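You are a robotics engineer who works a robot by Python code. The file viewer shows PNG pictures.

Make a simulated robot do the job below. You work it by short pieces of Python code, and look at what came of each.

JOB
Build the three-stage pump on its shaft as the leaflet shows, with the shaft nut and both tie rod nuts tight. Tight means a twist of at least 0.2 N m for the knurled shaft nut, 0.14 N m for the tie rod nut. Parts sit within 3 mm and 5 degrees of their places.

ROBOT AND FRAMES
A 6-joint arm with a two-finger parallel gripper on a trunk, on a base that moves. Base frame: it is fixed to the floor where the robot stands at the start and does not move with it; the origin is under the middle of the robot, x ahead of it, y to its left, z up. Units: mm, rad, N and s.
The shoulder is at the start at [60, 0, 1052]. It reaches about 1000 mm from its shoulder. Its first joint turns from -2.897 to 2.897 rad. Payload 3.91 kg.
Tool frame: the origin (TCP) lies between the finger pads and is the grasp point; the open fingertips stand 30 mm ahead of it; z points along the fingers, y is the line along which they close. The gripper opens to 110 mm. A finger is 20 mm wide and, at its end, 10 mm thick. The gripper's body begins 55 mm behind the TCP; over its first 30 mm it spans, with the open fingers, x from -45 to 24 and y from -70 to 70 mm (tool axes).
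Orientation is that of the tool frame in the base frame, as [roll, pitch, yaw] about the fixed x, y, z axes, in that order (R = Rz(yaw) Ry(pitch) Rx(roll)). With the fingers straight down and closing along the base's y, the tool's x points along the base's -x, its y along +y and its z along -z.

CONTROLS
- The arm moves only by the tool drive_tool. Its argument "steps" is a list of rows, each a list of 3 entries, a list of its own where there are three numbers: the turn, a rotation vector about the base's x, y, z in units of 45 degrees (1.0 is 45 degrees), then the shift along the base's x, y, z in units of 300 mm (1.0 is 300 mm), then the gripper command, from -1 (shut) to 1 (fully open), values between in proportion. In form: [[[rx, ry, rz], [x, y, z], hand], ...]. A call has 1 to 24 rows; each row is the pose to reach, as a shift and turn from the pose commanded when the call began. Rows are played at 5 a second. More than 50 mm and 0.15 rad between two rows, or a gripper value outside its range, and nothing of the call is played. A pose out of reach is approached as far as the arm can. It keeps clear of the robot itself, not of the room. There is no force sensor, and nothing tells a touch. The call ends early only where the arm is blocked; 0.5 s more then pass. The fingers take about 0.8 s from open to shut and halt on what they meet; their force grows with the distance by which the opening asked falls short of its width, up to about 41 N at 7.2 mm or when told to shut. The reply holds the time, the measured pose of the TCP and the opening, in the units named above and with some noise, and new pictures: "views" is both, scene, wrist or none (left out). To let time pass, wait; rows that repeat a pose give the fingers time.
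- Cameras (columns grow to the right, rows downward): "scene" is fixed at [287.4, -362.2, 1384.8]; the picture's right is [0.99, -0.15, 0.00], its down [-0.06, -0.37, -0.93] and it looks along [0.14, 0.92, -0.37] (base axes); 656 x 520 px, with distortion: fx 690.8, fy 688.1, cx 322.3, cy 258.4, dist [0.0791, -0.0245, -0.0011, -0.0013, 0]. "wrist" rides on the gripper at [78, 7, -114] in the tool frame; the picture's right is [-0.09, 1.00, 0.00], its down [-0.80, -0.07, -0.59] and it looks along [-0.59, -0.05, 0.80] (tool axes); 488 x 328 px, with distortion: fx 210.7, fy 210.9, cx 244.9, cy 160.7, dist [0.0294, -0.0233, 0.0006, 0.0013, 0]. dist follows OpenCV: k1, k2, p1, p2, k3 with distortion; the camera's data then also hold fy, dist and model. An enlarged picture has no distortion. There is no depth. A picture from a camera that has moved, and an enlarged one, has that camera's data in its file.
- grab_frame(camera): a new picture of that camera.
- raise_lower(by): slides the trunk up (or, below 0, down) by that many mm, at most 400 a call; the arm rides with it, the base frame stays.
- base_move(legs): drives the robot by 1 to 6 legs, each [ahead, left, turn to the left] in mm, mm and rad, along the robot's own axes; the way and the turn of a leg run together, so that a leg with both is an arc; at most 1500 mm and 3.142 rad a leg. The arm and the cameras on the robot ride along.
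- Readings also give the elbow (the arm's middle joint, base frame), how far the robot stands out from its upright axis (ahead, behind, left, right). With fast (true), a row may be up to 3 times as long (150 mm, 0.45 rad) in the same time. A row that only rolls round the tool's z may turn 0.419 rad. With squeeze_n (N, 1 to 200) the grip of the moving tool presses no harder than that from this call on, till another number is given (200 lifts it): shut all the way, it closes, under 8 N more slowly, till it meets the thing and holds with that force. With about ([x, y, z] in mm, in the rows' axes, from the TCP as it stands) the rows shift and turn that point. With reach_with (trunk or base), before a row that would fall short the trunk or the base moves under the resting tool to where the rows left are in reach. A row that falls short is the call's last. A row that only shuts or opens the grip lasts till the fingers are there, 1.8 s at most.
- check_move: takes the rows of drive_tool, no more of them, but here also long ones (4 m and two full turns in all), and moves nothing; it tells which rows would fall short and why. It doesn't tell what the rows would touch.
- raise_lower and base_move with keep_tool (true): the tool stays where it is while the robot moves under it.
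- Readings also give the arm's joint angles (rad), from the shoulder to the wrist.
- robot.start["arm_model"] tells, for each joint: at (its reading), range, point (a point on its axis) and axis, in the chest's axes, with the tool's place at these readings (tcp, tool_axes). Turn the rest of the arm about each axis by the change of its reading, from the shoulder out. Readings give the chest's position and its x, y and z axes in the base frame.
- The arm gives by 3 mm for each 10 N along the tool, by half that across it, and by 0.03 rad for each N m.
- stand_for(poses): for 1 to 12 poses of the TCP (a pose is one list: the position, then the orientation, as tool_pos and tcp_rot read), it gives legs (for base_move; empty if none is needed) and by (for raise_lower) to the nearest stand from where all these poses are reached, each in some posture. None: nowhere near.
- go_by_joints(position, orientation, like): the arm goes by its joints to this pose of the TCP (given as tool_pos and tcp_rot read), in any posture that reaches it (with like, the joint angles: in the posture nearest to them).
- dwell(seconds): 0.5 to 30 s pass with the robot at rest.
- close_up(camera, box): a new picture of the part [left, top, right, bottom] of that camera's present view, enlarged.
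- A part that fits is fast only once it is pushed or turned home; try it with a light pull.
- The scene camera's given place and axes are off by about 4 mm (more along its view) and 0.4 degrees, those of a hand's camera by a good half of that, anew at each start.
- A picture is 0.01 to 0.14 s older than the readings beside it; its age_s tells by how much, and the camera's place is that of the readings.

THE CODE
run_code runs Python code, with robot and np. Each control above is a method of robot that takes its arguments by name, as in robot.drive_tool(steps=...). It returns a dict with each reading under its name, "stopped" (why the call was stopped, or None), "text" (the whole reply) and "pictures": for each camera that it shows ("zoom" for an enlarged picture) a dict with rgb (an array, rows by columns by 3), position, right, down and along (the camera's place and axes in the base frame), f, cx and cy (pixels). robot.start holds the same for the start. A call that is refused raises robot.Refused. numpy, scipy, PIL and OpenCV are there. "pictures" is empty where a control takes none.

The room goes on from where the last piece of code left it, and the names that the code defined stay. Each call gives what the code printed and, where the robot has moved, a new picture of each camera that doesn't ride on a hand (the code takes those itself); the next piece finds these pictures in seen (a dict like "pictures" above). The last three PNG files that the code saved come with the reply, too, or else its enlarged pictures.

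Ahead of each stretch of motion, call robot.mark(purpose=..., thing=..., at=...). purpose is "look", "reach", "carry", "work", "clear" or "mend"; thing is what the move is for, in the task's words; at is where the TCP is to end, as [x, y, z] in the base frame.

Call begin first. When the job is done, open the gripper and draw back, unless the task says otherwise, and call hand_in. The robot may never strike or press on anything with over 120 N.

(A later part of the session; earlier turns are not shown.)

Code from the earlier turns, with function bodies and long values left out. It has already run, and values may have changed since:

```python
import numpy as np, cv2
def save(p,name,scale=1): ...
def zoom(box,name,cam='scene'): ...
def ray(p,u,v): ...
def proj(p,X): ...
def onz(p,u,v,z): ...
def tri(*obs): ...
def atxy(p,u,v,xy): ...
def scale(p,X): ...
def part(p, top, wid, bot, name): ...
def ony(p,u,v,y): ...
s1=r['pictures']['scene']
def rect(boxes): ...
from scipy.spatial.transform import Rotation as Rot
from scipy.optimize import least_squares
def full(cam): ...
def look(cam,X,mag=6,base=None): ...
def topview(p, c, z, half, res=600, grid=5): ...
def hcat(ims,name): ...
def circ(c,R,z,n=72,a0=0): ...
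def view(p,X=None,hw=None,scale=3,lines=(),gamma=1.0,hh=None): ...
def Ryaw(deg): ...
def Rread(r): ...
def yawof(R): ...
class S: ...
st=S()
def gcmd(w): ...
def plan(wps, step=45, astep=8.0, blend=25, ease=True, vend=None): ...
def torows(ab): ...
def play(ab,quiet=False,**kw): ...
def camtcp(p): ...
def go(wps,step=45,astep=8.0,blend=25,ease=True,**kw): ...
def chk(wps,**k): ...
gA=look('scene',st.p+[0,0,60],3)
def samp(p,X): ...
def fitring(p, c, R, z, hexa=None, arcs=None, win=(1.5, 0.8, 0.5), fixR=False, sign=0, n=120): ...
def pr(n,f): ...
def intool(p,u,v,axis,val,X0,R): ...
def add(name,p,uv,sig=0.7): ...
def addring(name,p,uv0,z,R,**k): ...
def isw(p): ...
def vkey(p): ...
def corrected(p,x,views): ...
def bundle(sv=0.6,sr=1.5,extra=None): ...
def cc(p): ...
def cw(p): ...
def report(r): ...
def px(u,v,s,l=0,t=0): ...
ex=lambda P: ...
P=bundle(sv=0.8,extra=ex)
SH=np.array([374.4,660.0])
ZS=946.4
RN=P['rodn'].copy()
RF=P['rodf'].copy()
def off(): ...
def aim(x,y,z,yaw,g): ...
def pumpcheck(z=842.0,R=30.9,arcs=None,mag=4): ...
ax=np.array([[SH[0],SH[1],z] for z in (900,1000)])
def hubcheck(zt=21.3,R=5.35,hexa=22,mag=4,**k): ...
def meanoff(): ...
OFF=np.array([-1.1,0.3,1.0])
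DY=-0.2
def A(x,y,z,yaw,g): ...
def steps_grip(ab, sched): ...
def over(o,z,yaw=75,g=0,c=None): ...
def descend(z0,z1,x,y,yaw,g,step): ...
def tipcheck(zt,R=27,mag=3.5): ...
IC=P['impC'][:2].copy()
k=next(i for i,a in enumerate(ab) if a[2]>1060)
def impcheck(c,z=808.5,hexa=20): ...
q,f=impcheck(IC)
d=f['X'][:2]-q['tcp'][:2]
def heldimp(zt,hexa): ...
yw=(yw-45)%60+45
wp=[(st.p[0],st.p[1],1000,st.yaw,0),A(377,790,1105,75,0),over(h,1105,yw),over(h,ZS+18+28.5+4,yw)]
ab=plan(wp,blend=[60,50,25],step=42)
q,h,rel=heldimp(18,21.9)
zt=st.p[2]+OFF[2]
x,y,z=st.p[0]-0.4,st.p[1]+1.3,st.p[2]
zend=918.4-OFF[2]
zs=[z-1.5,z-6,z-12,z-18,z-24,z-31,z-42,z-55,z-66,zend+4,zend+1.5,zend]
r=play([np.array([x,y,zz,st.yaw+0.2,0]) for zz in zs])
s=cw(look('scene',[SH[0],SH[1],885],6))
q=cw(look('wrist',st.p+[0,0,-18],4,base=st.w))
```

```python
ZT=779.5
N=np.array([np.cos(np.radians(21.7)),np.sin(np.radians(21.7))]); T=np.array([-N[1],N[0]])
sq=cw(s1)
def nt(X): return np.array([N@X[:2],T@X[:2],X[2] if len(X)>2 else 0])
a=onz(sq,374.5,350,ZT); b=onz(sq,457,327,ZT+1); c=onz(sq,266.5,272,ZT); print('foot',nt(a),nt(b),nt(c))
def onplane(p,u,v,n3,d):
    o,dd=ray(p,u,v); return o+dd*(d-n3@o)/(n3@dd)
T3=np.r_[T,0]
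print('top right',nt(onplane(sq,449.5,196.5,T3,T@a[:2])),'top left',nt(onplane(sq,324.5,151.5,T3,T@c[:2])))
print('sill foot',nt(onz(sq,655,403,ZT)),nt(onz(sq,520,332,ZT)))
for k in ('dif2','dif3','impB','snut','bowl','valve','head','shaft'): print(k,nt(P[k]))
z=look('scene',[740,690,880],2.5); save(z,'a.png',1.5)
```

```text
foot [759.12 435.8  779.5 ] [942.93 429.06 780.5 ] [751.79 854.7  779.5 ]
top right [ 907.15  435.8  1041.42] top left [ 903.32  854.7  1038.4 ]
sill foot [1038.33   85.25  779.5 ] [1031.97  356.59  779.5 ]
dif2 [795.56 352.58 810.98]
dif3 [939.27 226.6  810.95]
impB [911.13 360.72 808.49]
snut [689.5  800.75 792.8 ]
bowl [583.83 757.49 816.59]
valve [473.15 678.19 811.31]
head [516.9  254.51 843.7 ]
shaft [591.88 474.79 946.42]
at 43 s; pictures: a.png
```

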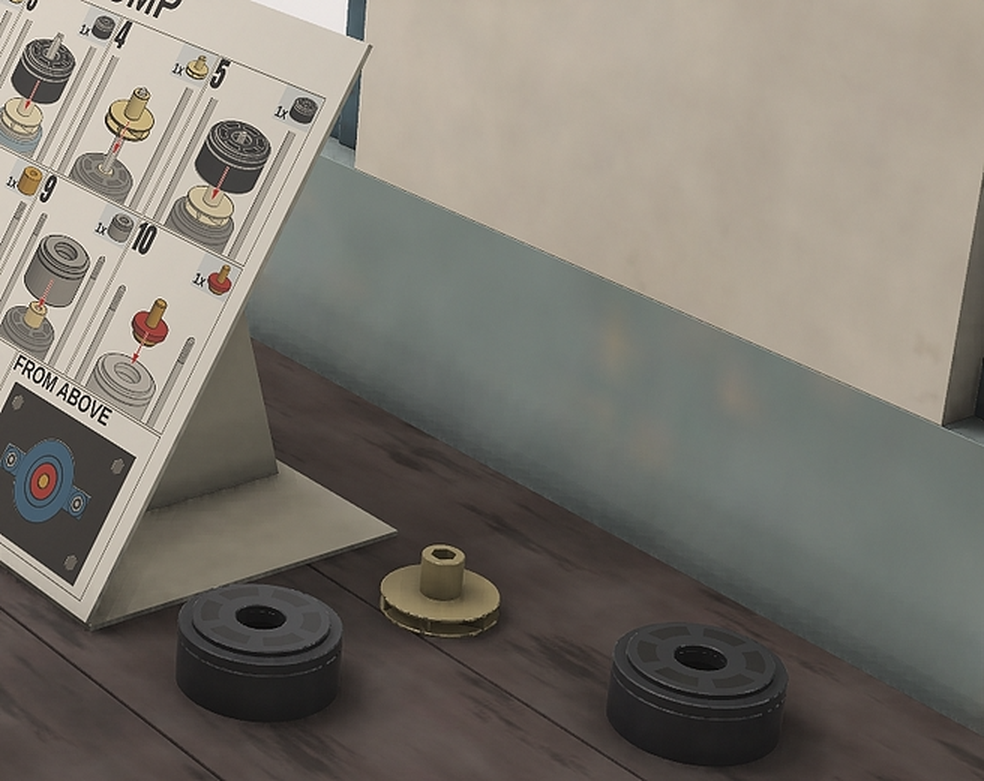

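```python
D2=P['dif2'][:2].copy()
robot.mark(purpose='clear',thing='second impeller',at=[374.4,660,1070])
play([np.r_[st.p,st.yaw,34.]],quiet=True)
wp=[(st.p[0],st.p[1],1085,st.yaw,34),A(560,625,1040,135,94),A(D2[0],D2[1],940,149,94),A(D2[0],D2[1],866,149,94)]
ab=plan(wp,blend=[22,60,40]); k=next(i for i,a in enumerate(ab) if a[2]>1060); steps_grip(ab,[(0,34),(k+1,94)])
for a in ab: print(a)
robot.mark(purpose='reach',thing='second diffuser',at=[float(D2[0]),float(D2[1]),826])
r=play(ab)
def difcheck(c,z=811,R=27.1,mag=3):
    q=cw(look('wrist',[c[0],c[1],z],mag,base=st.w)); zz=q['tcp'][2]-(st.p[2]+OFF[2]-z)
    f0=fitring(q,c,11.2,zz,win=(3.5,2,1),sign=1); f=fitring(q,f0['X'],R,zz); pr('hole',f0); pr('dif',f); print('   in tool',q['Rt'].T@(f['X']-q['tcp'])); return q,f
q,f=difcheck(D2); save(st.w,'b.png',2)
s=cw(look('scene',[SH[0],SH[1],885],6))
view(s,[SH[0],SH[1],885],160,3.5,hh=140,gamma=0.8,lines=[circ(SH,28,872.5,144),circ(SH,9.7,901)]).save('a.png')
```

```text
[374.98 660.19 934.27  79.04  34.  ]
[374.98 660.19 968.01  79.04  34.  ]
[ 374.98  660.19 1010.18   79.04   34.  ]
[ 374.98  660.19 1052.36   79.04   34.  ]
[ 388.74  657.56 1080.77   83.19   34.  ]
[ 413.59  652.83 1075.46   90.69   94.  ]
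[ 438.44  648.09 1069.32   98.19   94.  ]
[ 463.28  643.35 1063.17  105.68   94.  ]
[ 488.13  638.61 1057.03  113.18   94.  ]
[ 512.99  633.9  1050.57  120.68   94.  ]
[ 537.96  629.44 1039.89  128.18   94.  ]
[ 563.16  625.52 1020.84  135.67   94.  ]
[586.31 623.02 987.37 142.43  94.  ]
[602.82 621.92 948.63 147.16  94.  ]
[609.83 621.45 907.17 149.17  94.  ]
[609.92 621.45 879.06 149.2   94.  ]
[609.92 621.45 865.   149.2   94.  ]
t 47.8 cmd [609.92 621.45 865.  ] 149.2 | read-cmd [-0.52  0.55  1.2 ] [-0.18  0.11 -0.4 ] | cam-cmd [-0.16  1.38 -0.47] [-0.07  0.21 -0.17] | grip 94.2 q [-0.138, 1.07, 0.0, 1.051, 0.009, 1.021, 1.054]
hole [609.13 622.   809.53] R 11.22 hex 0.0 n 120 mad 0.06
dif [609.47 621.71 809.53] R 27.11 hex 0.0 n 120 mad 0.053
   in tool [-0.45 -0.95 55.  ]
at 48 s; pictures: scene, b.png, a.png
```

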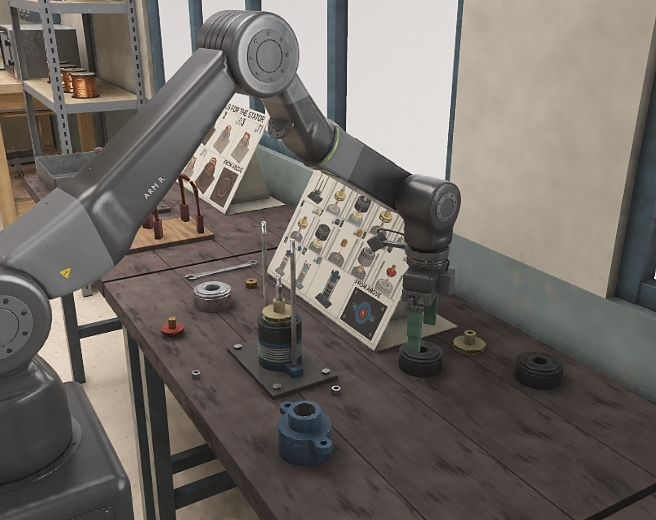

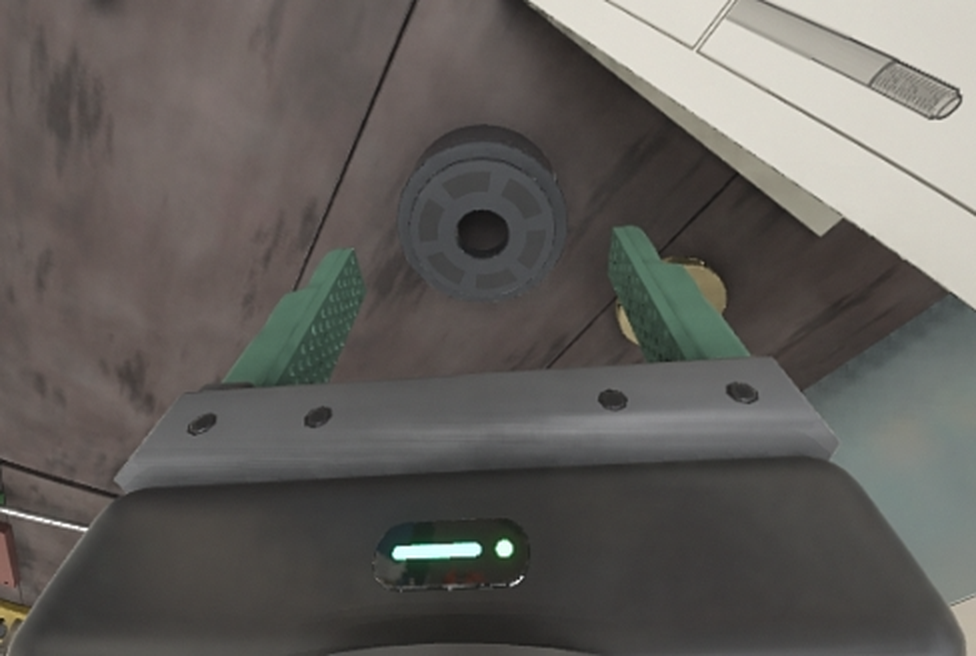

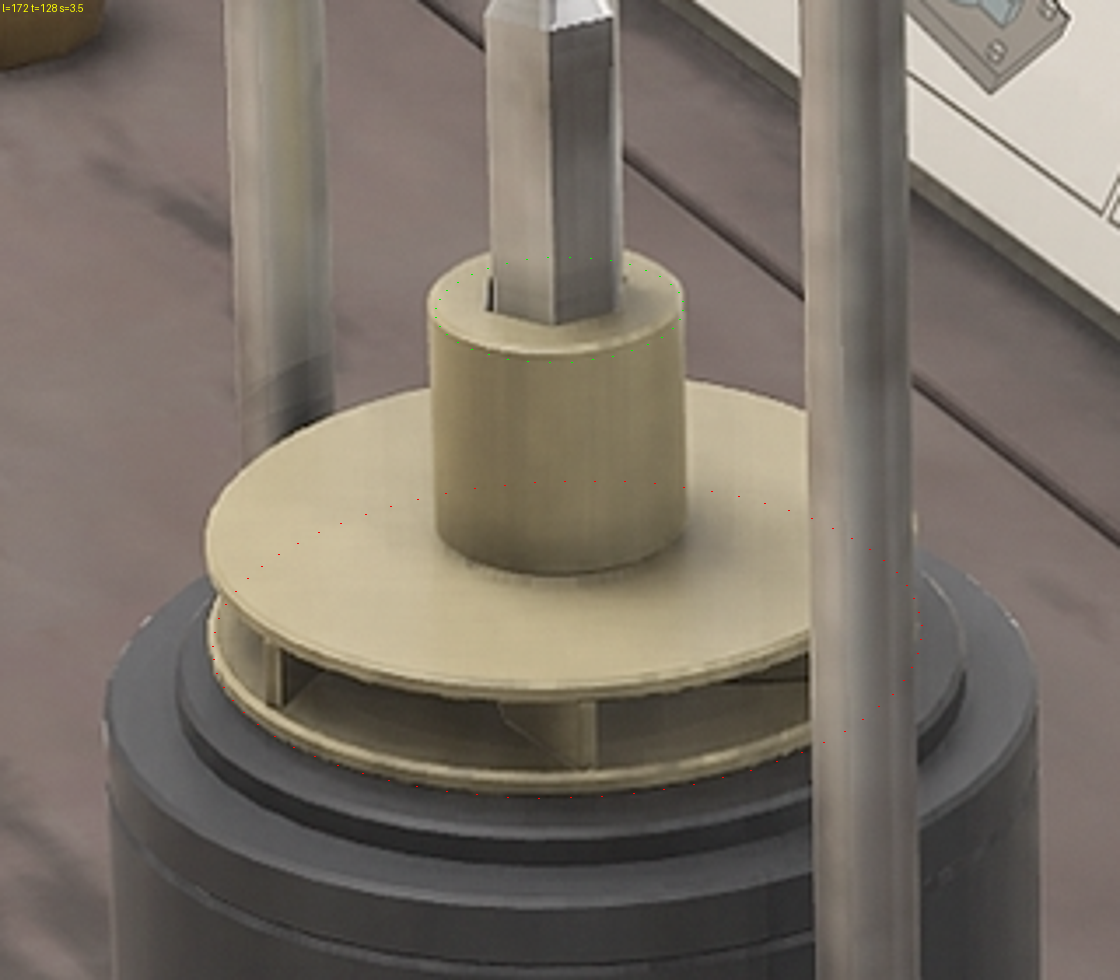

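```python
d=f['X'][:2]-q['tcp'][:2]
ab=plan([(st.p[0]+d[0]*0.7,st.p[1]+d[1]*0.7,st.p[2]-40,st.yaw,86)],step=30); steps_grip(ab,[(0,86)])
ab+=[np.r_[ab[-1][:4],0.]]
r=play(ab)
def helddif(zt,R=27.12,mag=2.5,**k):
    q=cw(look('wrist',st.p+[0,0,-zt],mag,base=st.w))
    for it in range(2):
        X=q['tcp']+q['Rt']@[0,0,zt]; f=fitring(q,X,R,X[2],win=(2,1,0.5),**k); h=q['Rt'].T@(f['X']-q['tcp'])
        print('zt',round(zt,2),'R',f['R'],'mad',f['mad'],'in tool',h)
        zt=(zt+112.5)*R/f['R']-112.5
    return q,h
q,h=helddif(15); save(q,'c.png',1.5)
assert abs(r['grip_width']-72)<1.5 and np.hypot(*h[:2])<2 and abs(h[2]-15)<2
wp=[(st.p[0],st.p[1],930,st.yaw,0),A(480,645,1105,149,0),over(h,1108,149),over(h,ZS+h[2]-1.5,149)]
ab=plan(wp,blend=[60,70,28],step=42)
for a in ab: print(a)
robot.mark(purpose='carry',thing='second diffuser',at=[374.4,660,916])
r=play(ab)
q,e=tipcheck(h[2]); save(q,'b.png',2)
s=cw(look('scene',[SH[0],SH[1],960],4)); view(s,scale=1.6,gamma=0.7).save('a.png')
```

```text
t 50.0 cmd [609.71 620.67 825.  ] 149.2 | read-cmd [-0.21  1.23  1.6 ] [-0.02  0.15 -0.4 ] | cam-cmd [-0.5   0.94  0.47] [ 0.09  0.23 -0.3 ] | grip 72.7 q [-0.136, 1.131, 0.0, 1.051, 0.012, 0.958, 1.049]
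zt 15 R 27.1 mad 0.076 in tool [ 0.35 -0.18 15.  ]
zt 15.09 R 27.12 mad 0.079 in tool [ 0.29 -0.19 15.1 ]
[609.71 620.67 841.8  149.2    0.  ]
[609.71 620.67 875.4  149.2    0.  ]
[604.51 621.64 916.92 149.2    0.  ]
[588.7  624.59 955.59 149.2    0.  ]
[565.27 628.97 990.12 149.2    0.  ]
[ 540.46  633.61 1023.69  149.2     0.  ]
[ 515.4   638.27 1057.05  149.2     0.  ]
[ 485.32  643.49 1085.72  149.2     0.  ]
[ 447.78  649.39 1102.96  149.2     0.  ]
[ 406.42  655.35 1106.13  149.2     0.  ]
[ 376.24  659.66 1084.97  149.2     0.  ]
[ 375.84  659.71 1042.99  149.2     0.  ]
[ 375.84  659.71 1000.99  149.2     0.  ]
[375.84 659.71 972.99 149.2    0.  ]
[375.84 659.71 959.   149.2    0.  ]
t 53.4 cmd [375.84 659.71 959.  ] 149.2 | read-cmd [-0.84  0.79  1.  ] [-0.22  0.26 -0.4 ] | cam-cmd [-0.54  0.06  1.37] [-0.01  0.23 -0.32] | grip 72.7 q [-0.459, 0.609, 0.0, 1.648, 0.012, 0.885, 1.372]
held [374.97 659.75 945.27] R 27.13 hex 0.0 n 120 mad 0.051
   held in tool [ 0.23 -0.16 15.1 ]
tip [374.51 659.7  946.77] R 3.0 hex 0.0 n 120 mad 0.023
   tip in tool [ 0.6  -0.44 13.6 ]  tip-held world [-0.46 -0.04]
at 53 s; pictures: scene, c.png, b.png, a.png
```

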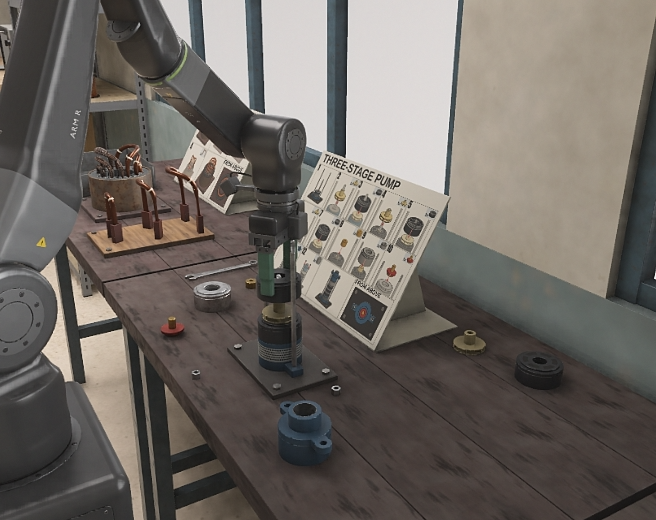

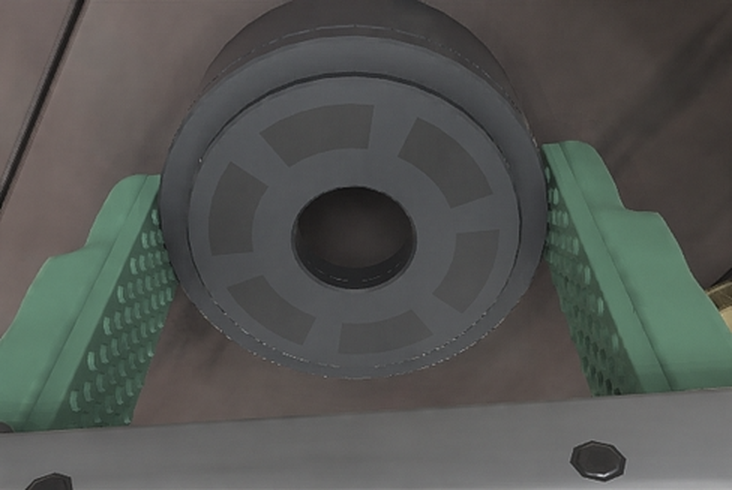

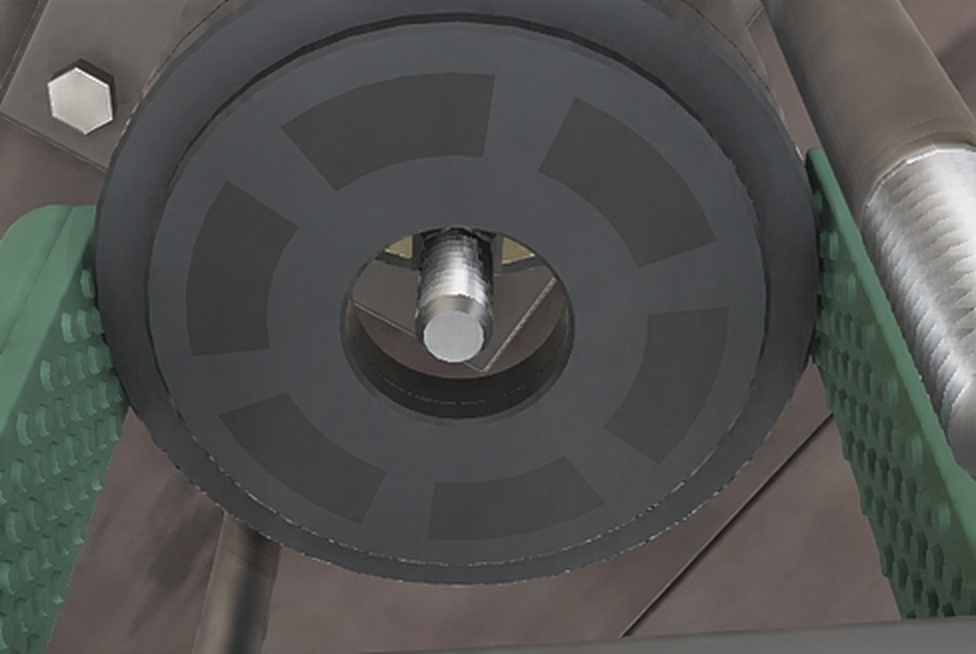

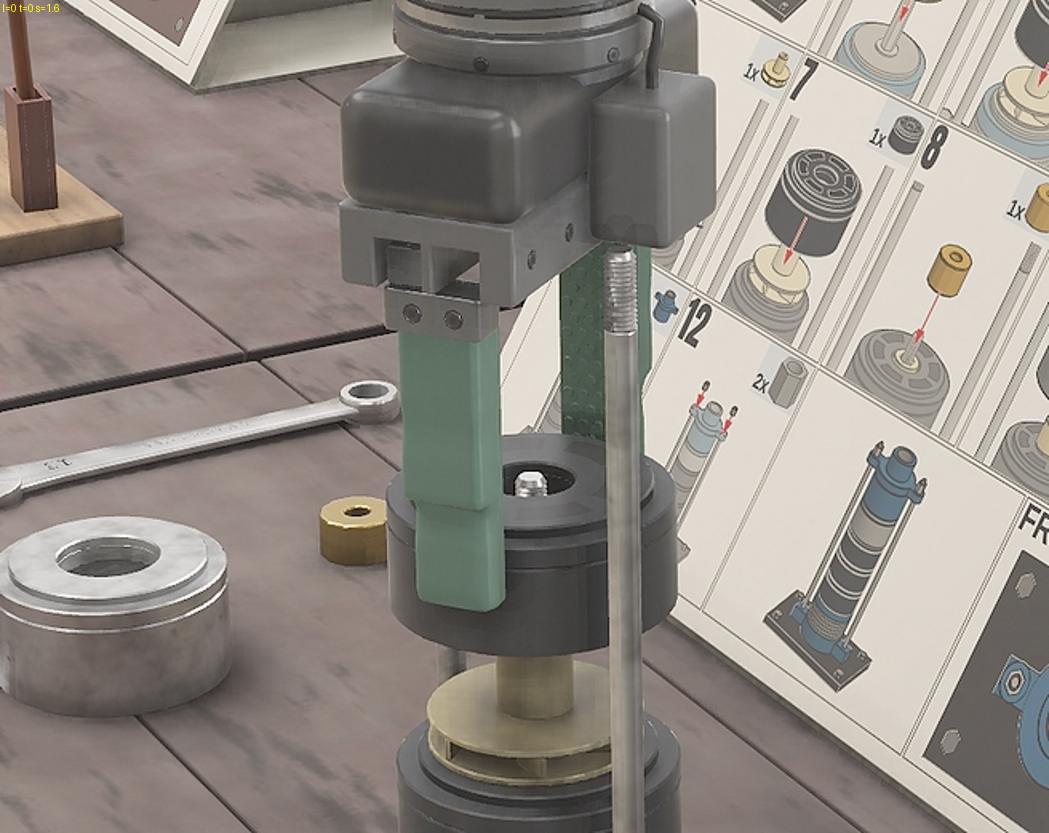

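```python
x,y,z=st.p[0]+e[0],st.p[1]+e[1],st.p[2]
r=play([np.array([x,y,z-dz,st.yaw,0]) for dz in (6,17,28,35,39,42,44.3)])
q,h=helddif(15.1,arcs=[(10,290)]); save(q,'b.png',1.5)
s=cw(look('scene',[SH[0],SH[1],880],6)); view(s,scale=1.8,gamma=0.6,lines=[circ(SH,37,868.5,144),circ(SH,37,897,144)]).save('a.png')
```

```text
t 55.3 cmd [375.39 659.67 914.7 ] 149.2 | read-cmd [0.01 1.03 1.7 ] [-0.12  0.2  -0.4 ] | cam-cmd [-0.65  0.71  1.24] [ 0.01  0.23 -0.26] | grip 72.7 q [-0.461, 0.693, 0.0, 1.674, 0.014, 0.773, 1.372]
zt 15.1 R 27.13 mad 0.046 in tool [ 0.26 -0.15 15.1 ]
zt 15.05 R 27.12 mad 0.046 in tool [ 0.29 -0.15 15.06]
at 55 s; pictures: scene, b.png, a.png
```

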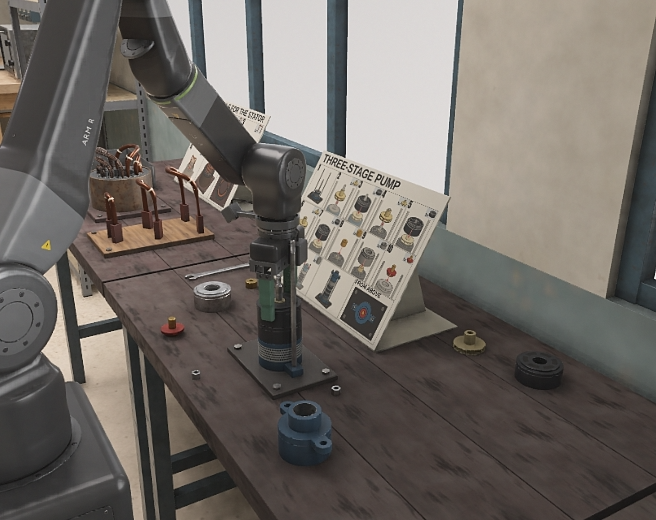

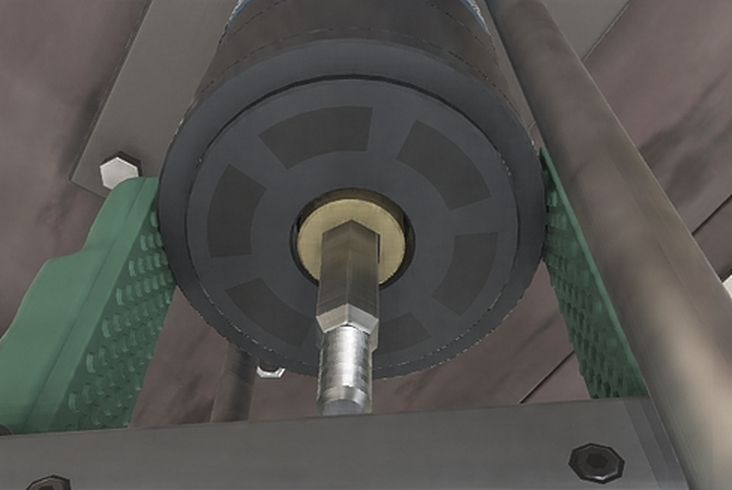

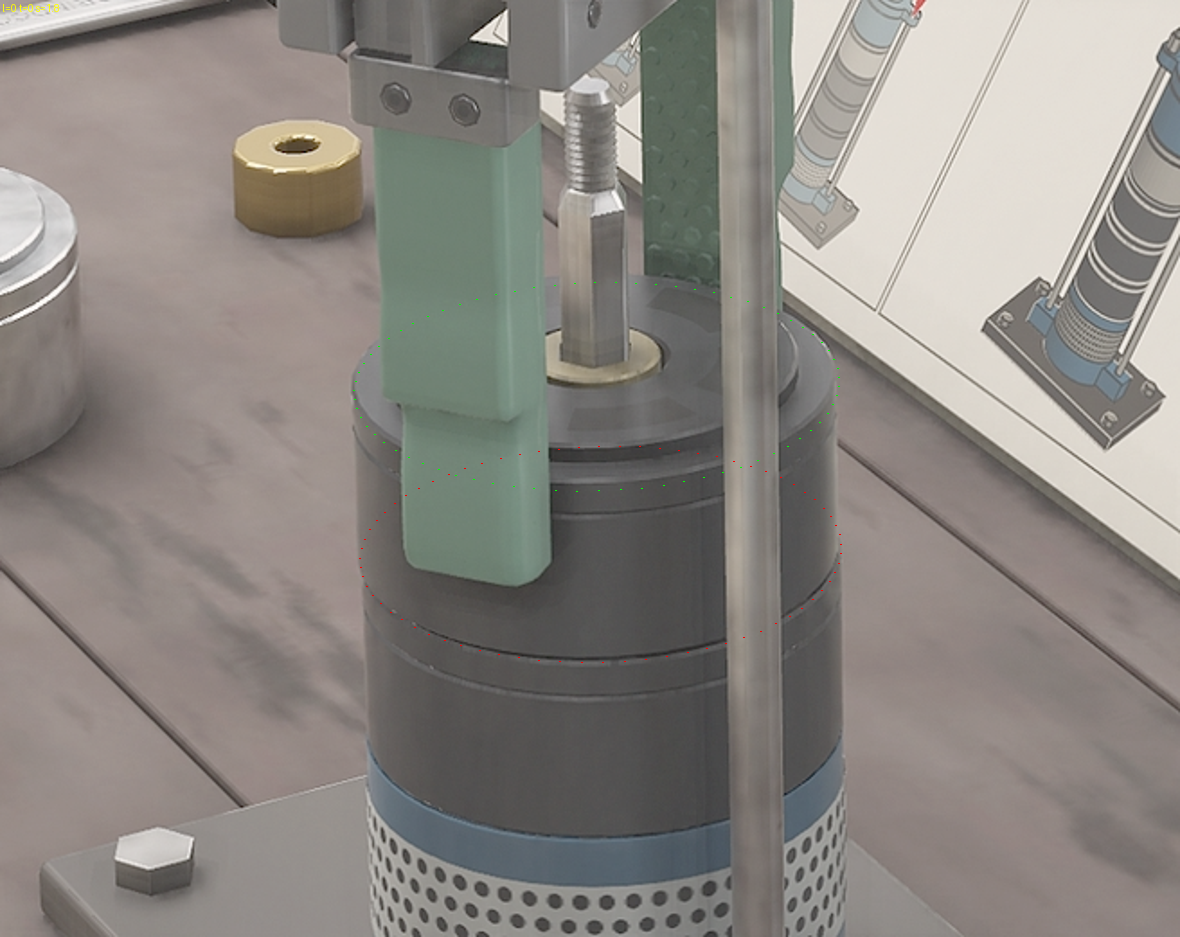

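```python
IB=P['impB'][:2].copy()
q=cw(look('scene',[IB[0],IB[1],805],6))
for h0 in (10,25,40): pr('impB',fitring(q,IB,5.37,808.5,hexa=h0,win=(2,1.2,0.6),sign=1))
wc_=np.array([374.4,660,916+205]); a=np.radians(47.9-90); axd=np.array([np.cos(a),np.sin(a),0])
s=cw(look('scene',wc_+[-40,-40,20],3))
view(s,scale=1.8,gamma=0.7,lines=[np.array([wc_+axd*k]) for k in (-60,-30,0,30,45,60)]).save('a.png')
view(cw(gA),scale=1.5,gamma=0.7).save('b.png')
```

```text
impB [713.3  671.83 808.5 ] R 5.37 hex -7.4 n 84 mad 0.058
impB [713.29 671.83 808.5 ] R 5.37 hex 52.6 n 84 mad 0.052
impB [713.3  671.83 808.5 ] R 5.37 hex 52.6 n 84 mad 0.057
at 55 s; pictures: a.png, b.png
```

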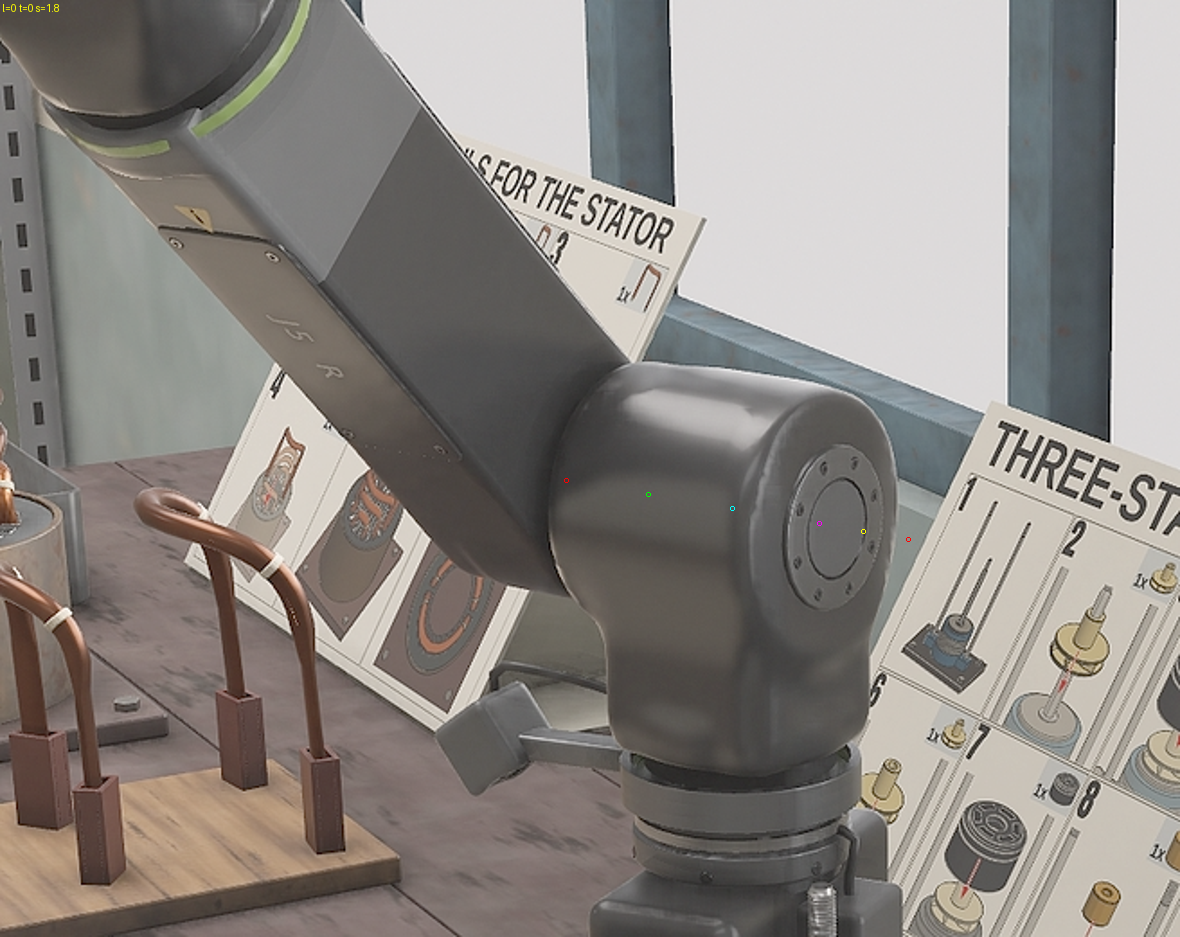

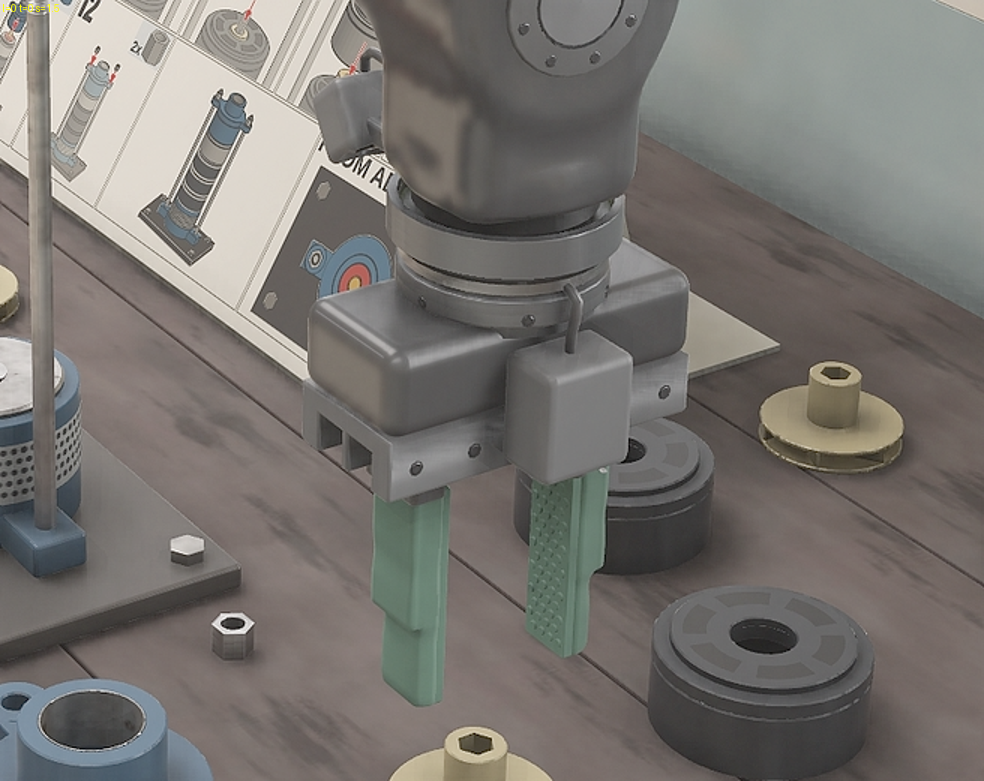

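```python
AM=robot.start['arm_model']
def fk(qs,r):
    C0=np.array(r['chest position']); CA=np.array(r['chest axes']).T
    R=np.eye(3); t=np.zeros(3); out=[]
    for i in range(7):
        p=R@np.array(AM['point'][i])+t; a=R@np.array(AM['axis'][i]); out.append((C0+CA@p,CA@a))
        if np.linalg.norm(a)>0.5:
            Ri=Rot.from_rotvec(a/np.linalg.norm(a)*(qs[i]-AM['at'][i])).as_matrix(); R=Ri@R; t=Ri@(t-p)+p
    return out,C0+CA@(R@np.array(AM['tcp'])+t),CA@R@np.array(AM['tool_axes']).T
J,tc,Rt=fk(st.r['joint angles'],st.r); print(tc,st.r['tool_pos'],st.r['chest position'],st.r['chest axes'])
Wc=J[5][0]; u=J[4][1]/np.linalg.norm(J[4][1]); al=J[5][1]/np.linalg.norm(J[5][1]); w=np.cross(u,al); w*=np.sign(w[2]); print(Wc,u,al,w)
def plane(p1,p2):
    o,d1=ray(s,*px(*p1,1.8)); _,d2=ray(s,*px(*p2,1.8)); n=np.cross(d1,d2); return n,o
E=dict(up=plane((420,108),(628,360)),nl=plane((325,279),(520,510)),fl=plane((300,385),(480,575)))
for uu in (-120,-80,-40,0):
    def eq(k): n,o=E[k]; return n@al,n@w,n@(o-Wc-uu*u)
    a1,b1_,c1_=eq('up'); a2_,b2_,c2_=eq('nl'); a3_,b3_,c3_=eq('fl')
    sol=np.linalg.solve([[a1,b1_],[a2_,-b2_]],[c1_,c2_]); print(uu,'inner',sol[0].round(1),'half height',sol[1].round(1),'outer',((c3_+b3_*sol[1])/a3_).round(1))
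```

```text
[374.45 661.23 914.13] [375.4, 660.7, 916.4] [-30.7, 346.6, 1054.2] [[0.9294, 0.369, -0.001], [-0.3689, 0.9294, -0.0109], [-0.0031, 0.0105, 0.9999]]
[ 375.09  661.79 1119.12] [ 0.47  0.51 -0.72] [-0.74  0.68  0.  ] [0.49 0.53 0.7 ]
-120 inner 40.6 half height 27.7 outer 91.2
-80 inner 40.3 half height 28.4 outer 88.5
-40 inner 40.1 half height 29.1 outer 85.8
0 inner 39.8 half height 29.8 outer 83.1
at 55 s; pictures: none, as the robot has not moved
```

```python
st.tilt=0.
def Rof(yaw,tilt): return Ryaw(yaw)@Rot.from_euler('y',-tilt,degrees=True).as_matrix()
def pad6(w): 
    w=np.array(w,float); return w if len(w)==6 else np.r_[w,0.]
def plan(wps,step=45,astep=8.0,blend=25,ease=True):
    P_=[np.r_[st.p,st.yaw,st.g,st.tilt]]+[pad6(w) for w in wps]
    def ln(a,b): return max(np.linalg.norm(b[:3]-a[:3])/step,np.hypot(b[3]-a[3],b[5]-a[5])/astep,1e-6)
    pts=[P_[0]]
    for i in range(1,len(P_)-1):
        a,b,c=P_[i-1],P_[i],P_[i+1]; bl=blend[i-1] if hasattr(blend,'__len__') else blend
        f1=min(0.5,bl/max(np.linalg.norm(b[:3]-a[:3]),1e-6)); f2=min(0.5,bl/max(np.linalg.norm(c[:3]-b[:3]),1e-6))
        q0=b+(a-b)*f1; q2=b+(c-b)*f2
        for t in np.linspace(0,1,15): pts.append((1-t)**2*q0+2*t*(1-t)*b+t*t*q2)
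    pts.append(P_[-1]); pts=np.array(pts)
    s=np.r_[0,np.cumsum([ln(pts[i],pts[i+1]) for i in range(len(pts)-1)])]; Ls=s[-1]
    if ease:
        for n in range(2,200):
            v=np.minimum(1,np.minimum((np.arange(n)+1)/2.5,(n-np.arange(n))/3.0))
            if v.sum()>=Ls: break
    else:
        n=max(1,int(np.ceil(Ls))); v=np.ones(n)
    ss=np.cumsum(v)/v.sum()*Ls
    return [np.array([np.interp(q,s,pts[:,k]) for k in range(6)]) for q in ss]
def torows(ab):
    out=[]
    for a in ab:
        a=pad6(a)
        if abs(a[5]-st.tilt)<1e-9: rv=[0.,0.,float((a[3]-st.yaw)/45)]
        else: rv=[float(v) for v in np.degrees(Rot.from_matrix(Rof(a[3],a[5])@Rof(st.yaw,st.tilt).T).as_rotvec())/45]
        out.append([rv,[float(q) for q in (a[:3]-st.p)/300],gcmd(a[4])])
    return out
def play(ab,quiet=False,**kw):
    for i in range(0,len(ab),24):
        ch=[pad6(a) for a in ab[i:i+24]]; r=robot.drive_tool(steps=torows(ch),**kw)
        st.p=np.array(ch[-1][:3],float); st.yaw=float(ch[-1][3]); st.g=float(ch[-1][4]); st.tilt=float(ch[-1][5]); st.r=r
        if r['stopped']: print('STOPPED',r['text']); raise RuntimeError('stopped')
    if not quiet: report(r)
    return r
def report(r):
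    p=full('wrist'); q=cw(p); X,R=q['tcp'],q['Rt']; Rr=Rread(r); Rc=Rof(st.yaw,st.tilt)
    e=np.degrees(Rot.from_matrix(R@Rc.T).as_rotvec()); er=np.degrees(Rot.from_matrix(Rr@Rc.T).as_rotvec())
    st.log.append((st.p.copy(),st.yaw,np.array(r['tool_pos']),Rr,X,R)); st.w=p
    print('t',r['clock'],'cmd',st.p,round(st.yaw,1),'| read-cmd',np.array(r['tool_pos'])-st.p,er,'| cam-cmd',X-st.p,e,'| grip',r['grip_width'],'q',r['joint angles'])
def AG(G,yaw,tilt,g,gt):
    X=np.array(G,float)-Rof(yaw,tilt)@np.array(gt,float); return np.r_[X-OFF,yaw-DY,g,tilt]
def ik(X,R,q0):
    idx=[0,1,3,4,5,6]
    def f(v):
        qq=np.zeros(7); qq[idx]=v; _,t,Rr=fk(qq,st.r); return np.r_[t-X,300*Rot.from_matrix(Rr@R.T).as_rotvec()]
    o=least_squares(f,np.array(q0)[idx]); qq=np.zeros(7); qq[idx]=o.x; return qq,np.linalg.norm(o.fun)
def W3(n,t,z): return np.r_[n*N+t*T,z]
OB={}
OB['leaflet']=np.array([W3(755+151*u,t,779+262*u) for u in np.linspace(0,1,60) for t in np.r_[432,436,np.linspace(445,856,40)]])
OB['rods']=np.concatenate([circ(c,4,z,12) for c in (RN,RF) for z in np.r_[np.arange(810,1023,4.),1023.5]])
OB['wall']=np.array([W3(1030,t,z) for t in np.arange(0,900,15.) for z in np.arange(780,1300,15.)])
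def boxd(Pn,lo,hi): return np.linalg.norm(np.maximum(np.maximum(np.array(lo)-Pn,Pn-np.array(hi)),0),axis=1).min()
def clear(ab,extra={},show=True):
    q0=st.r['joint angles']; worst={}; obs=dict(OB); obs.update(extra); prev=np.r_[st.p,st.yaw,st.g,st.tilt]; qs=[]
    for i,a in enumerate(ab):
        a=pad6(a)
        for b in ((prev+a)/2,a):
            X=b[:3]+OFF; R=Rof(b[3]+DY,b[5]); q0,err=ik(X,R,q0); J,_,_=fk(q0,st.r); g=max(a[4],18)/2
            Wc=J[5][0]; u=J[4][1]/np.linalg.norm(J[4][1]); al=J[5][1]/np.linalg.norm(J[5][1]); F=np.stack([u,al,np.cross(u,al)],1); H=np.stack([np.cross(al,R[:,2]),al,R[:,2]],1)
            for on,Pn in obs.items():
                Pt=(Pn-X)@R; Pf=(Pn-Wc)@F; Ph=(Pn-Wc)@H; Pa=Pt.copy(); Pa[:,1]=abs(Pa[:,1])
                Pr=np.stack([np.hypot(Pt[:,0],Pt[:,1]),0*Pt[:,0],Pt[:,2]],1)
                Pk=np.stack([np.hypot(np.maximum(Pf[:,0],0),Pf[:,2]),Pf[:,1],np.minimum(Pf[:,0],0)],1)
                ds=dict(finger=min(boxd(Pa,(-10,g,8),(10,g+10,30)),boxd(Pa,(-11,g,-45),(11,g+16,8)),boxd(Pa,(-14,g,-55),(14,g+19,-44))),body=boxd(Pt,(-23,-56,-100),(24,56,-55)),box=boxd(Pt,(-45,-16,-112),(-22,16,-55)),
                  ring=boxd(Pr,(0,-1,-135),(37,1,-100)),cam=min(boxd(Pt,(64,-10,-140),(100,24,-105)),boxd(Pt,(30,-3,-130),(70,13,-116))),wrist=boxd(Ph,(-40,-40,-42),(40,40,70)),fork=boxd(Pk,(0,38,-190),(31,91,0)))
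                for k,v in ds.items():
                    if v<worst.get((on,k),(1e9,))[0]: worst[(on,k)]=(round(v,1),i)
            if err>1: print('row',i,'ik err',err)
        prev=a; qs.append(q0)
    qs=np.array(qs)
    if show: print(len(ab),'rows; near:',{k:v for k,v in worst.items() if v[0]<35},'q min',qs.min(0),'q max',qs.max(0))
    return worst
GT=(5,0,22); TH=11
yp=306.7+30.7-60
wp=[(st.p[0],st.p[1],1080,st.yaw,86),np.r_[W3(780,370,1060)-OFF,235,40,7],AG([IB[0]+4,IB[1]-28,930],yp,TH,40,GT),AG([IB[0],IB[1],836],yp,TH,40,GT)]
ab=plan(wp,blend=[18,70,40]); k=next(i for i,a in enumerate(ab) if a[2]>1062); steps_grip(ab,[(0,86),(k+1,40)])
for a in ab: print(a)
clear(ab+[AG([IB[0],IB[1],802.5],yp,TH,40,GT)])
print(robot.check_move(steps=torows(ab[-24:]))['text'])
```

```text
[375.39 659.67 931.99 149.2   86.     0.  ]
[375.39 659.67 966.58 149.2   86.     0.  ]
[ 375.39  659.67 1009.81  149.2    86.      0.  ]
[ 375.39  659.67 1053.05  149.2    86.      0.  ]
[ 388.05  658.02 1078.3   154.29   86.      0.42]
[ 407.13  655.54 1076.88  161.95   40.      1.04]
[ 426.2   653.06 1075.    169.61   40.      1.67]
[ 445.28  650.58 1073.13  177.27   40.      2.29]
[ 464.35  648.1  1071.25  184.93   40.      2.92]
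[ 483.42  645.62 1069.38  192.59   40.      3.54]
[ 502.5   643.14 1067.51  200.25   40.      4.16]
[ 521.58  640.66 1065.6   207.91   40.      4.79]
[ 540.88  638.44 1062.77  215.57   40.      5.42]
[ 560.62  636.72 1058.09  223.23   40.      6.06]
[ 580.87  635.6  1051.22  230.89   40.      6.71]
[ 601.75  635.19 1041.73  238.55   40.      7.38]
[ 623.46  635.73 1028.74  246.2    40.      8.06]
[ 646.2   637.44 1011.44  253.86   40.      8.77]
[669.4  639.7  992.14 261.51  40.     9.49]
[692.59 642.05 972.51 269.16  40.    10.21]
[713.2  648.48 940.22 276.16  40.    10.86]
[715.96 660.11 898.95 277.6   40.    11.  ]
[714.78 668.33 871.35 277.6   40.    11.  ]
[714.2  672.44 857.55 277.6   40.    11.  ]
25 rows; near: {('leaflet', 'fork'): (np.float64(13.5), 24), ('rods', 'finger'): (np.float64(24.0), 4), ('rods', 'body'): (np.float64(11.7), 1), ('rods', 'box'): (np.float64(10.2), 0), ('rods', 'ring'): (np.float64(9.0), 0), ('rods', 'cam'): (np.float64(21.4), 0)} q min [-0.46  0.44  0.    0.48 -0.02  0.81 -1.31] q max [-0.04  1.37  0.    1.67  0.2   1.37  1.37]
every row is in reach
at 55 s; pictures: scene
```

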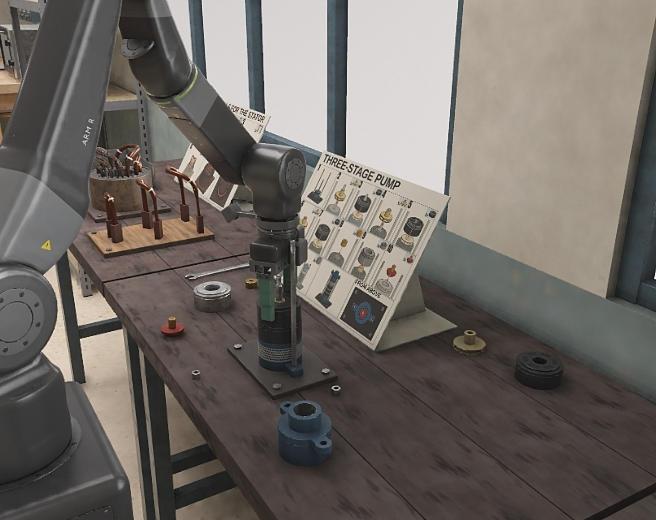

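```python
robot.mark(purpose='clear',thing='second diffuser',at=[374.4,660,1070])
play([np.r_[st.p,st.yaw,86.]],quiet=True)
robot.mark(purpose='reach',thing='third impeller',at=[713,672,825])
r=play(ab)
def trueR(): return Rof(st.yaw+DY,st.tilt)
q=cw(look('wrist',[IB[0],IB[1],808.5],4.5,base=st.w)); zz=q['tcp'][2]-(st.p[2]+OFF[2]-808.5)
f=fitring(q,IB,5.38,zz,hexa=52.6,win=(3,2,1.2,0.6),sign=1); pr('imp',f); print('rel',f['X']-q['tcp'],'expected',np.r_[IB,808.5]-(st.p+OFF))
save(q,'b.png',1.5)
s=cw(look('scene',[690,690,960],2.2)); view(s,scale=1.6).save('a.png')
s=cw(look('scene',[SH[0],SH[1],880],6)); view(s,scale=1.5,gamma=0.6,lines=[circ(SH,37,868.5,144),circ(SH,37,897,144)]).save('c.png')
```

```text
t 61.3 cmd [714.2  672.44 857.55] 277.6 | read-cmd [-2.3   1.66  0.15] [-0.13  0.13 -0.25] | cam-cmd [-0.45  1.79  0.96] [-0.23  0.19 -0.2 ] | grip 40.2 q [-0.077, 1.321, 0.0, 0.487, 0.201, 1.276, -1.297]
imp [713.73 672.84 808.46] R 5.4 hex 52.7 n 84 mad 0.021
rel [ -0.02  -1.39 -50.05] expected [  0.09  -0.7  -50.05]
at 61 s; pictures: scene, b.png, a.png, c.png
```

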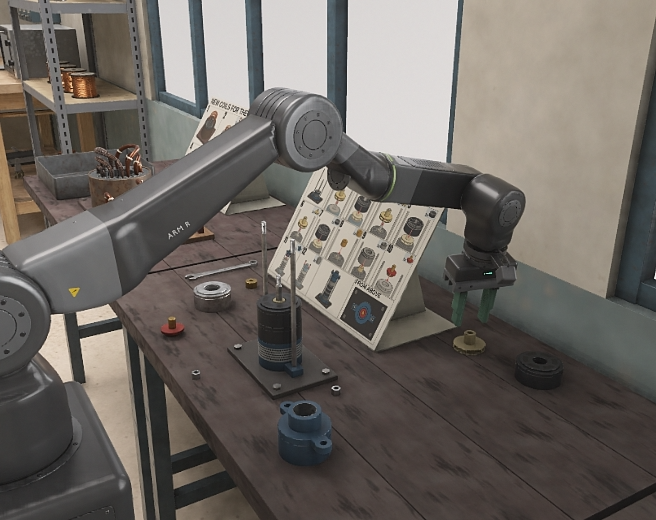

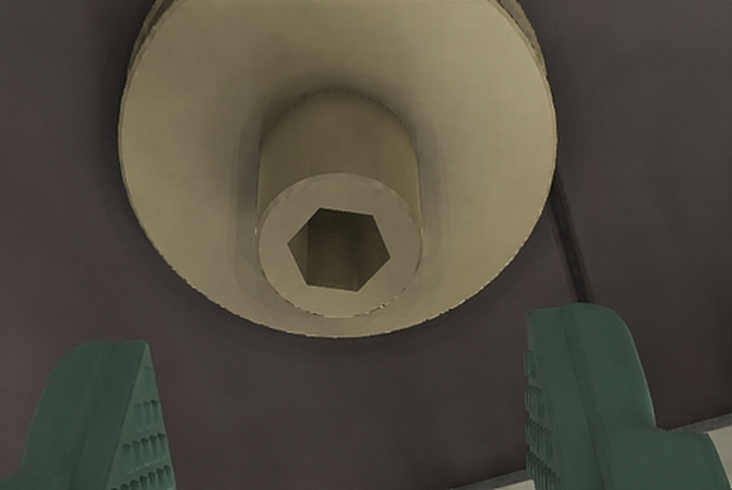

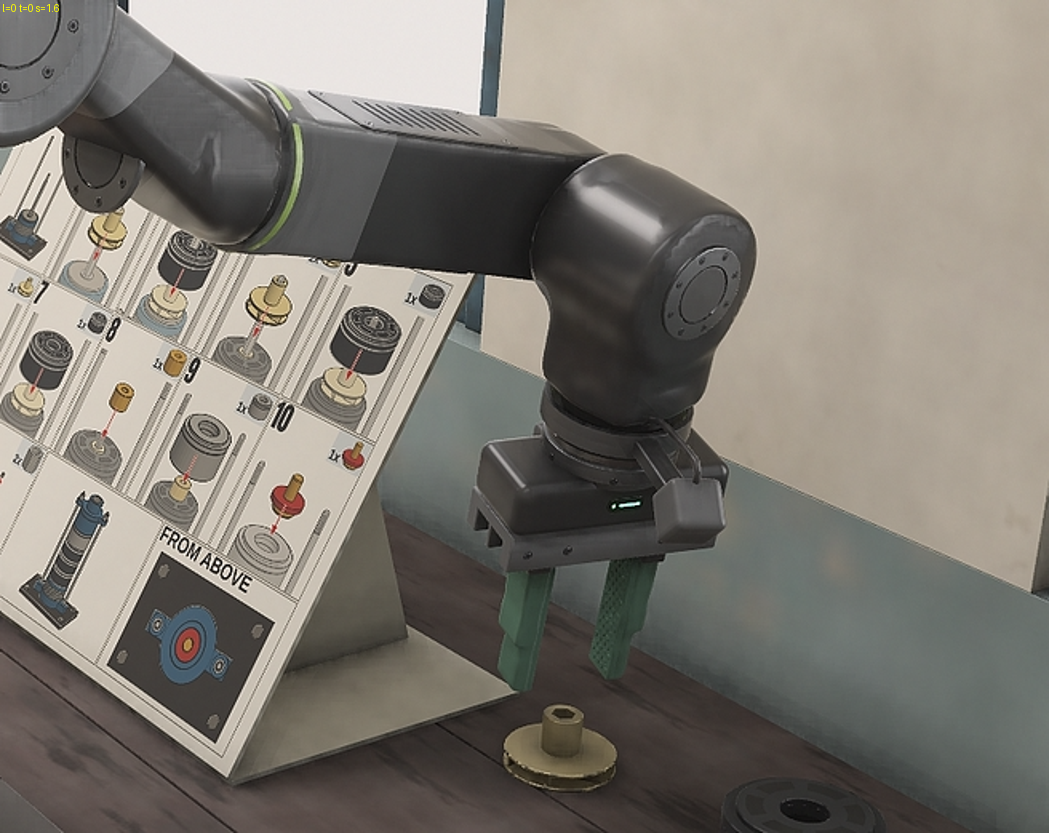

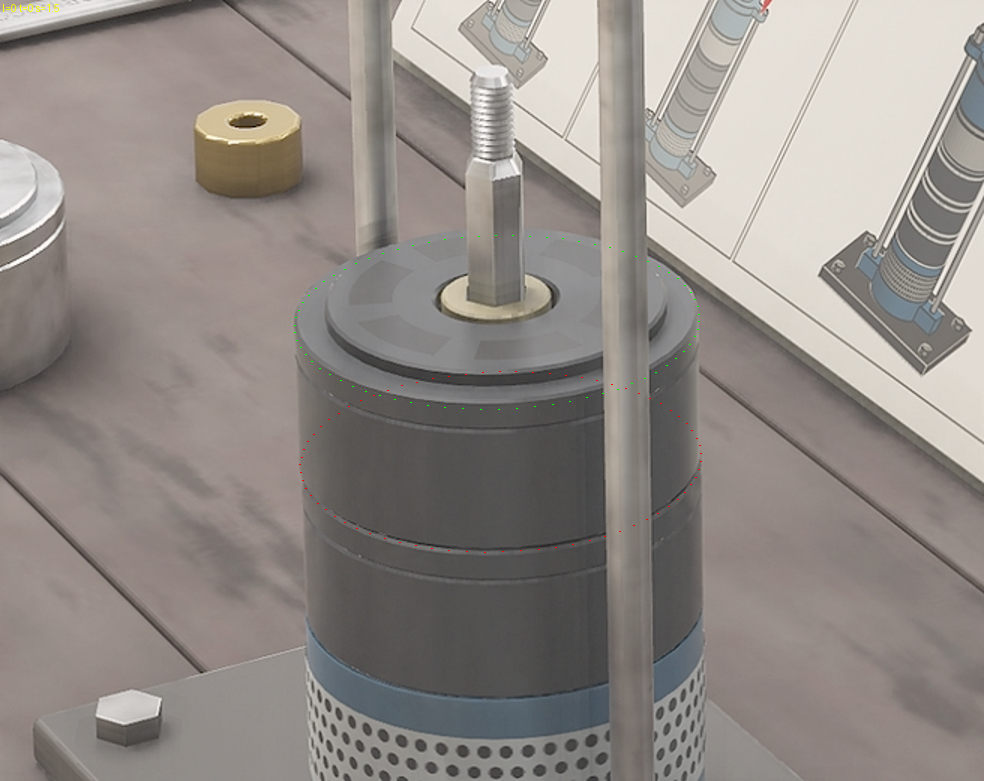

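```python
ab=plan([np.r_[st.p+[-0.1,-0.6,-33.5],st.yaw,33,st.tilt]],step=25); steps_grip(ab,[(0,33)])
ab+=[np.r_[ab[-1][:4],0.,st.tilt]]
r=play(ab)
def heldimp2(dz,hexa):
    q=cw(look('wrist',st.p+[0,0,-dz],5,base=st.w)); c=q['tcp']+q['Rt']@[6,0,16]
    for it in range(2):
        f=fitring(q,c,5.39,q['tcp'][2]-dz,hexa=hexa,sign=1,win=(2,1,0.5)); h=q['Rt'].T@(f['X']-q['tcp'])
        print('dz',round(dz,1),'R',f['R'],'hex',f['hex'],'mad',f['mad'],'in tool',h,'yaw',round(yawof(q['Rt'])%360,2)); break
    return q,h,f['hex']-yawof(q['Rt'])%360
dz=st.p[2]+OFF[2]-808.5
q,h,rel=heldimp2(dz,52.7); save(q,'b.png',1.5)
yw=21.9-rel; yw=(yw-280)%60+280; print('place yaw',yw)
wp=[AG([IB[0]+2,IB[1]-25,930],st.yaw+DY,TH,0,h),AG(W3(720,400,1085),295,TH,0,h),AG([SH[0],SH[1],1085],yw,TH,0,h),AG([SH[0],SH[1],ZS+30+4],yw,TH,0,h)]
ab=plan(wp,blend=[60,70,25],step=42)
for a in ab: print(a)
clear(ab+[AG([SH[0],SH[1],931.7],yw,TH,0,h)])
```

```text
t 62.9 cmd [714.1  671.84 824.05] 277.6 | read-cmd [-0.2   1.16  0.85] [-0.26  0.23 -0.23] | cam-cmd [1.1  2.53 0.8 ] [-0.37  0.21 -0.25] | grip 18.7 q [-0.077, 1.372, 0.0, 0.476, 0.201, 1.241, -1.304]
dz 16.5 R 5.39 hex 52.9 mad 0.022 in tool [ 3.55  0.01 16.17] yaw 277.3
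place yaw 306.2996710440454
[714.37 668.69 839.58 277.6    0.    11.  ]
[714.92 662.37 870.65 277.6    0.    11.  ]
[713.66 654.7  909.44 277.77   0.    11.  ]
[701.09 648.7  946.32 278.96   0.    11.  ]
[676.44 645.33 976.92 281.21   0.    11.  ]
[ 645.68  643.8  1001.86  283.99    0.     11.  ]
[ 614.73  642.33 1026.57  286.8     0.     11.  ]
[ 583.77  640.86 1051.27  289.6     0.     11.  ]
[ 551.53  640.03 1074.21  292.48    0.     11.  ]
[ 515.54  641.39 1090.56  295.53    0.     11.  ]
[ 477.1   645.06 1099.1   298.63    0.     11.  ]
[ 437.92  650.6  1100.55  301.68    0.     11.  ]
[ 398.74  656.49 1100.51  304.69    0.     11.  ]
[ 375.27  660.03 1075.21  306.5     0.     11.  ]
[ 375.27  660.03 1035.58  306.5     0.     11.  ]
[ 375.27  660.03 1009.16  306.5     0.     11.  ]
[375.27 660.03 995.95 306.5    0.    11.  ]
18 rows; near: {('leaflet', 'fork'): (np.float64(15.7), 0), ('rods', 'finger'): (np.float64(20.5), 17), ('rods', 'body'): (np.float64(5.6), 17), ('rods', 'box'): (np.float64(10.3), 17), ('rods', 'ring'): (np.float64(16.2), 17), ('rods', 'cam'): (np.float64(32.1), 17)} q min [-0.37  0.42  0.    0.51  0.2   0.88 -1.62] q max [-0.05  1.33  0.    1.63  0.26  1.36 -1.31]
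at 63 s; pictures: scene, b.png
```

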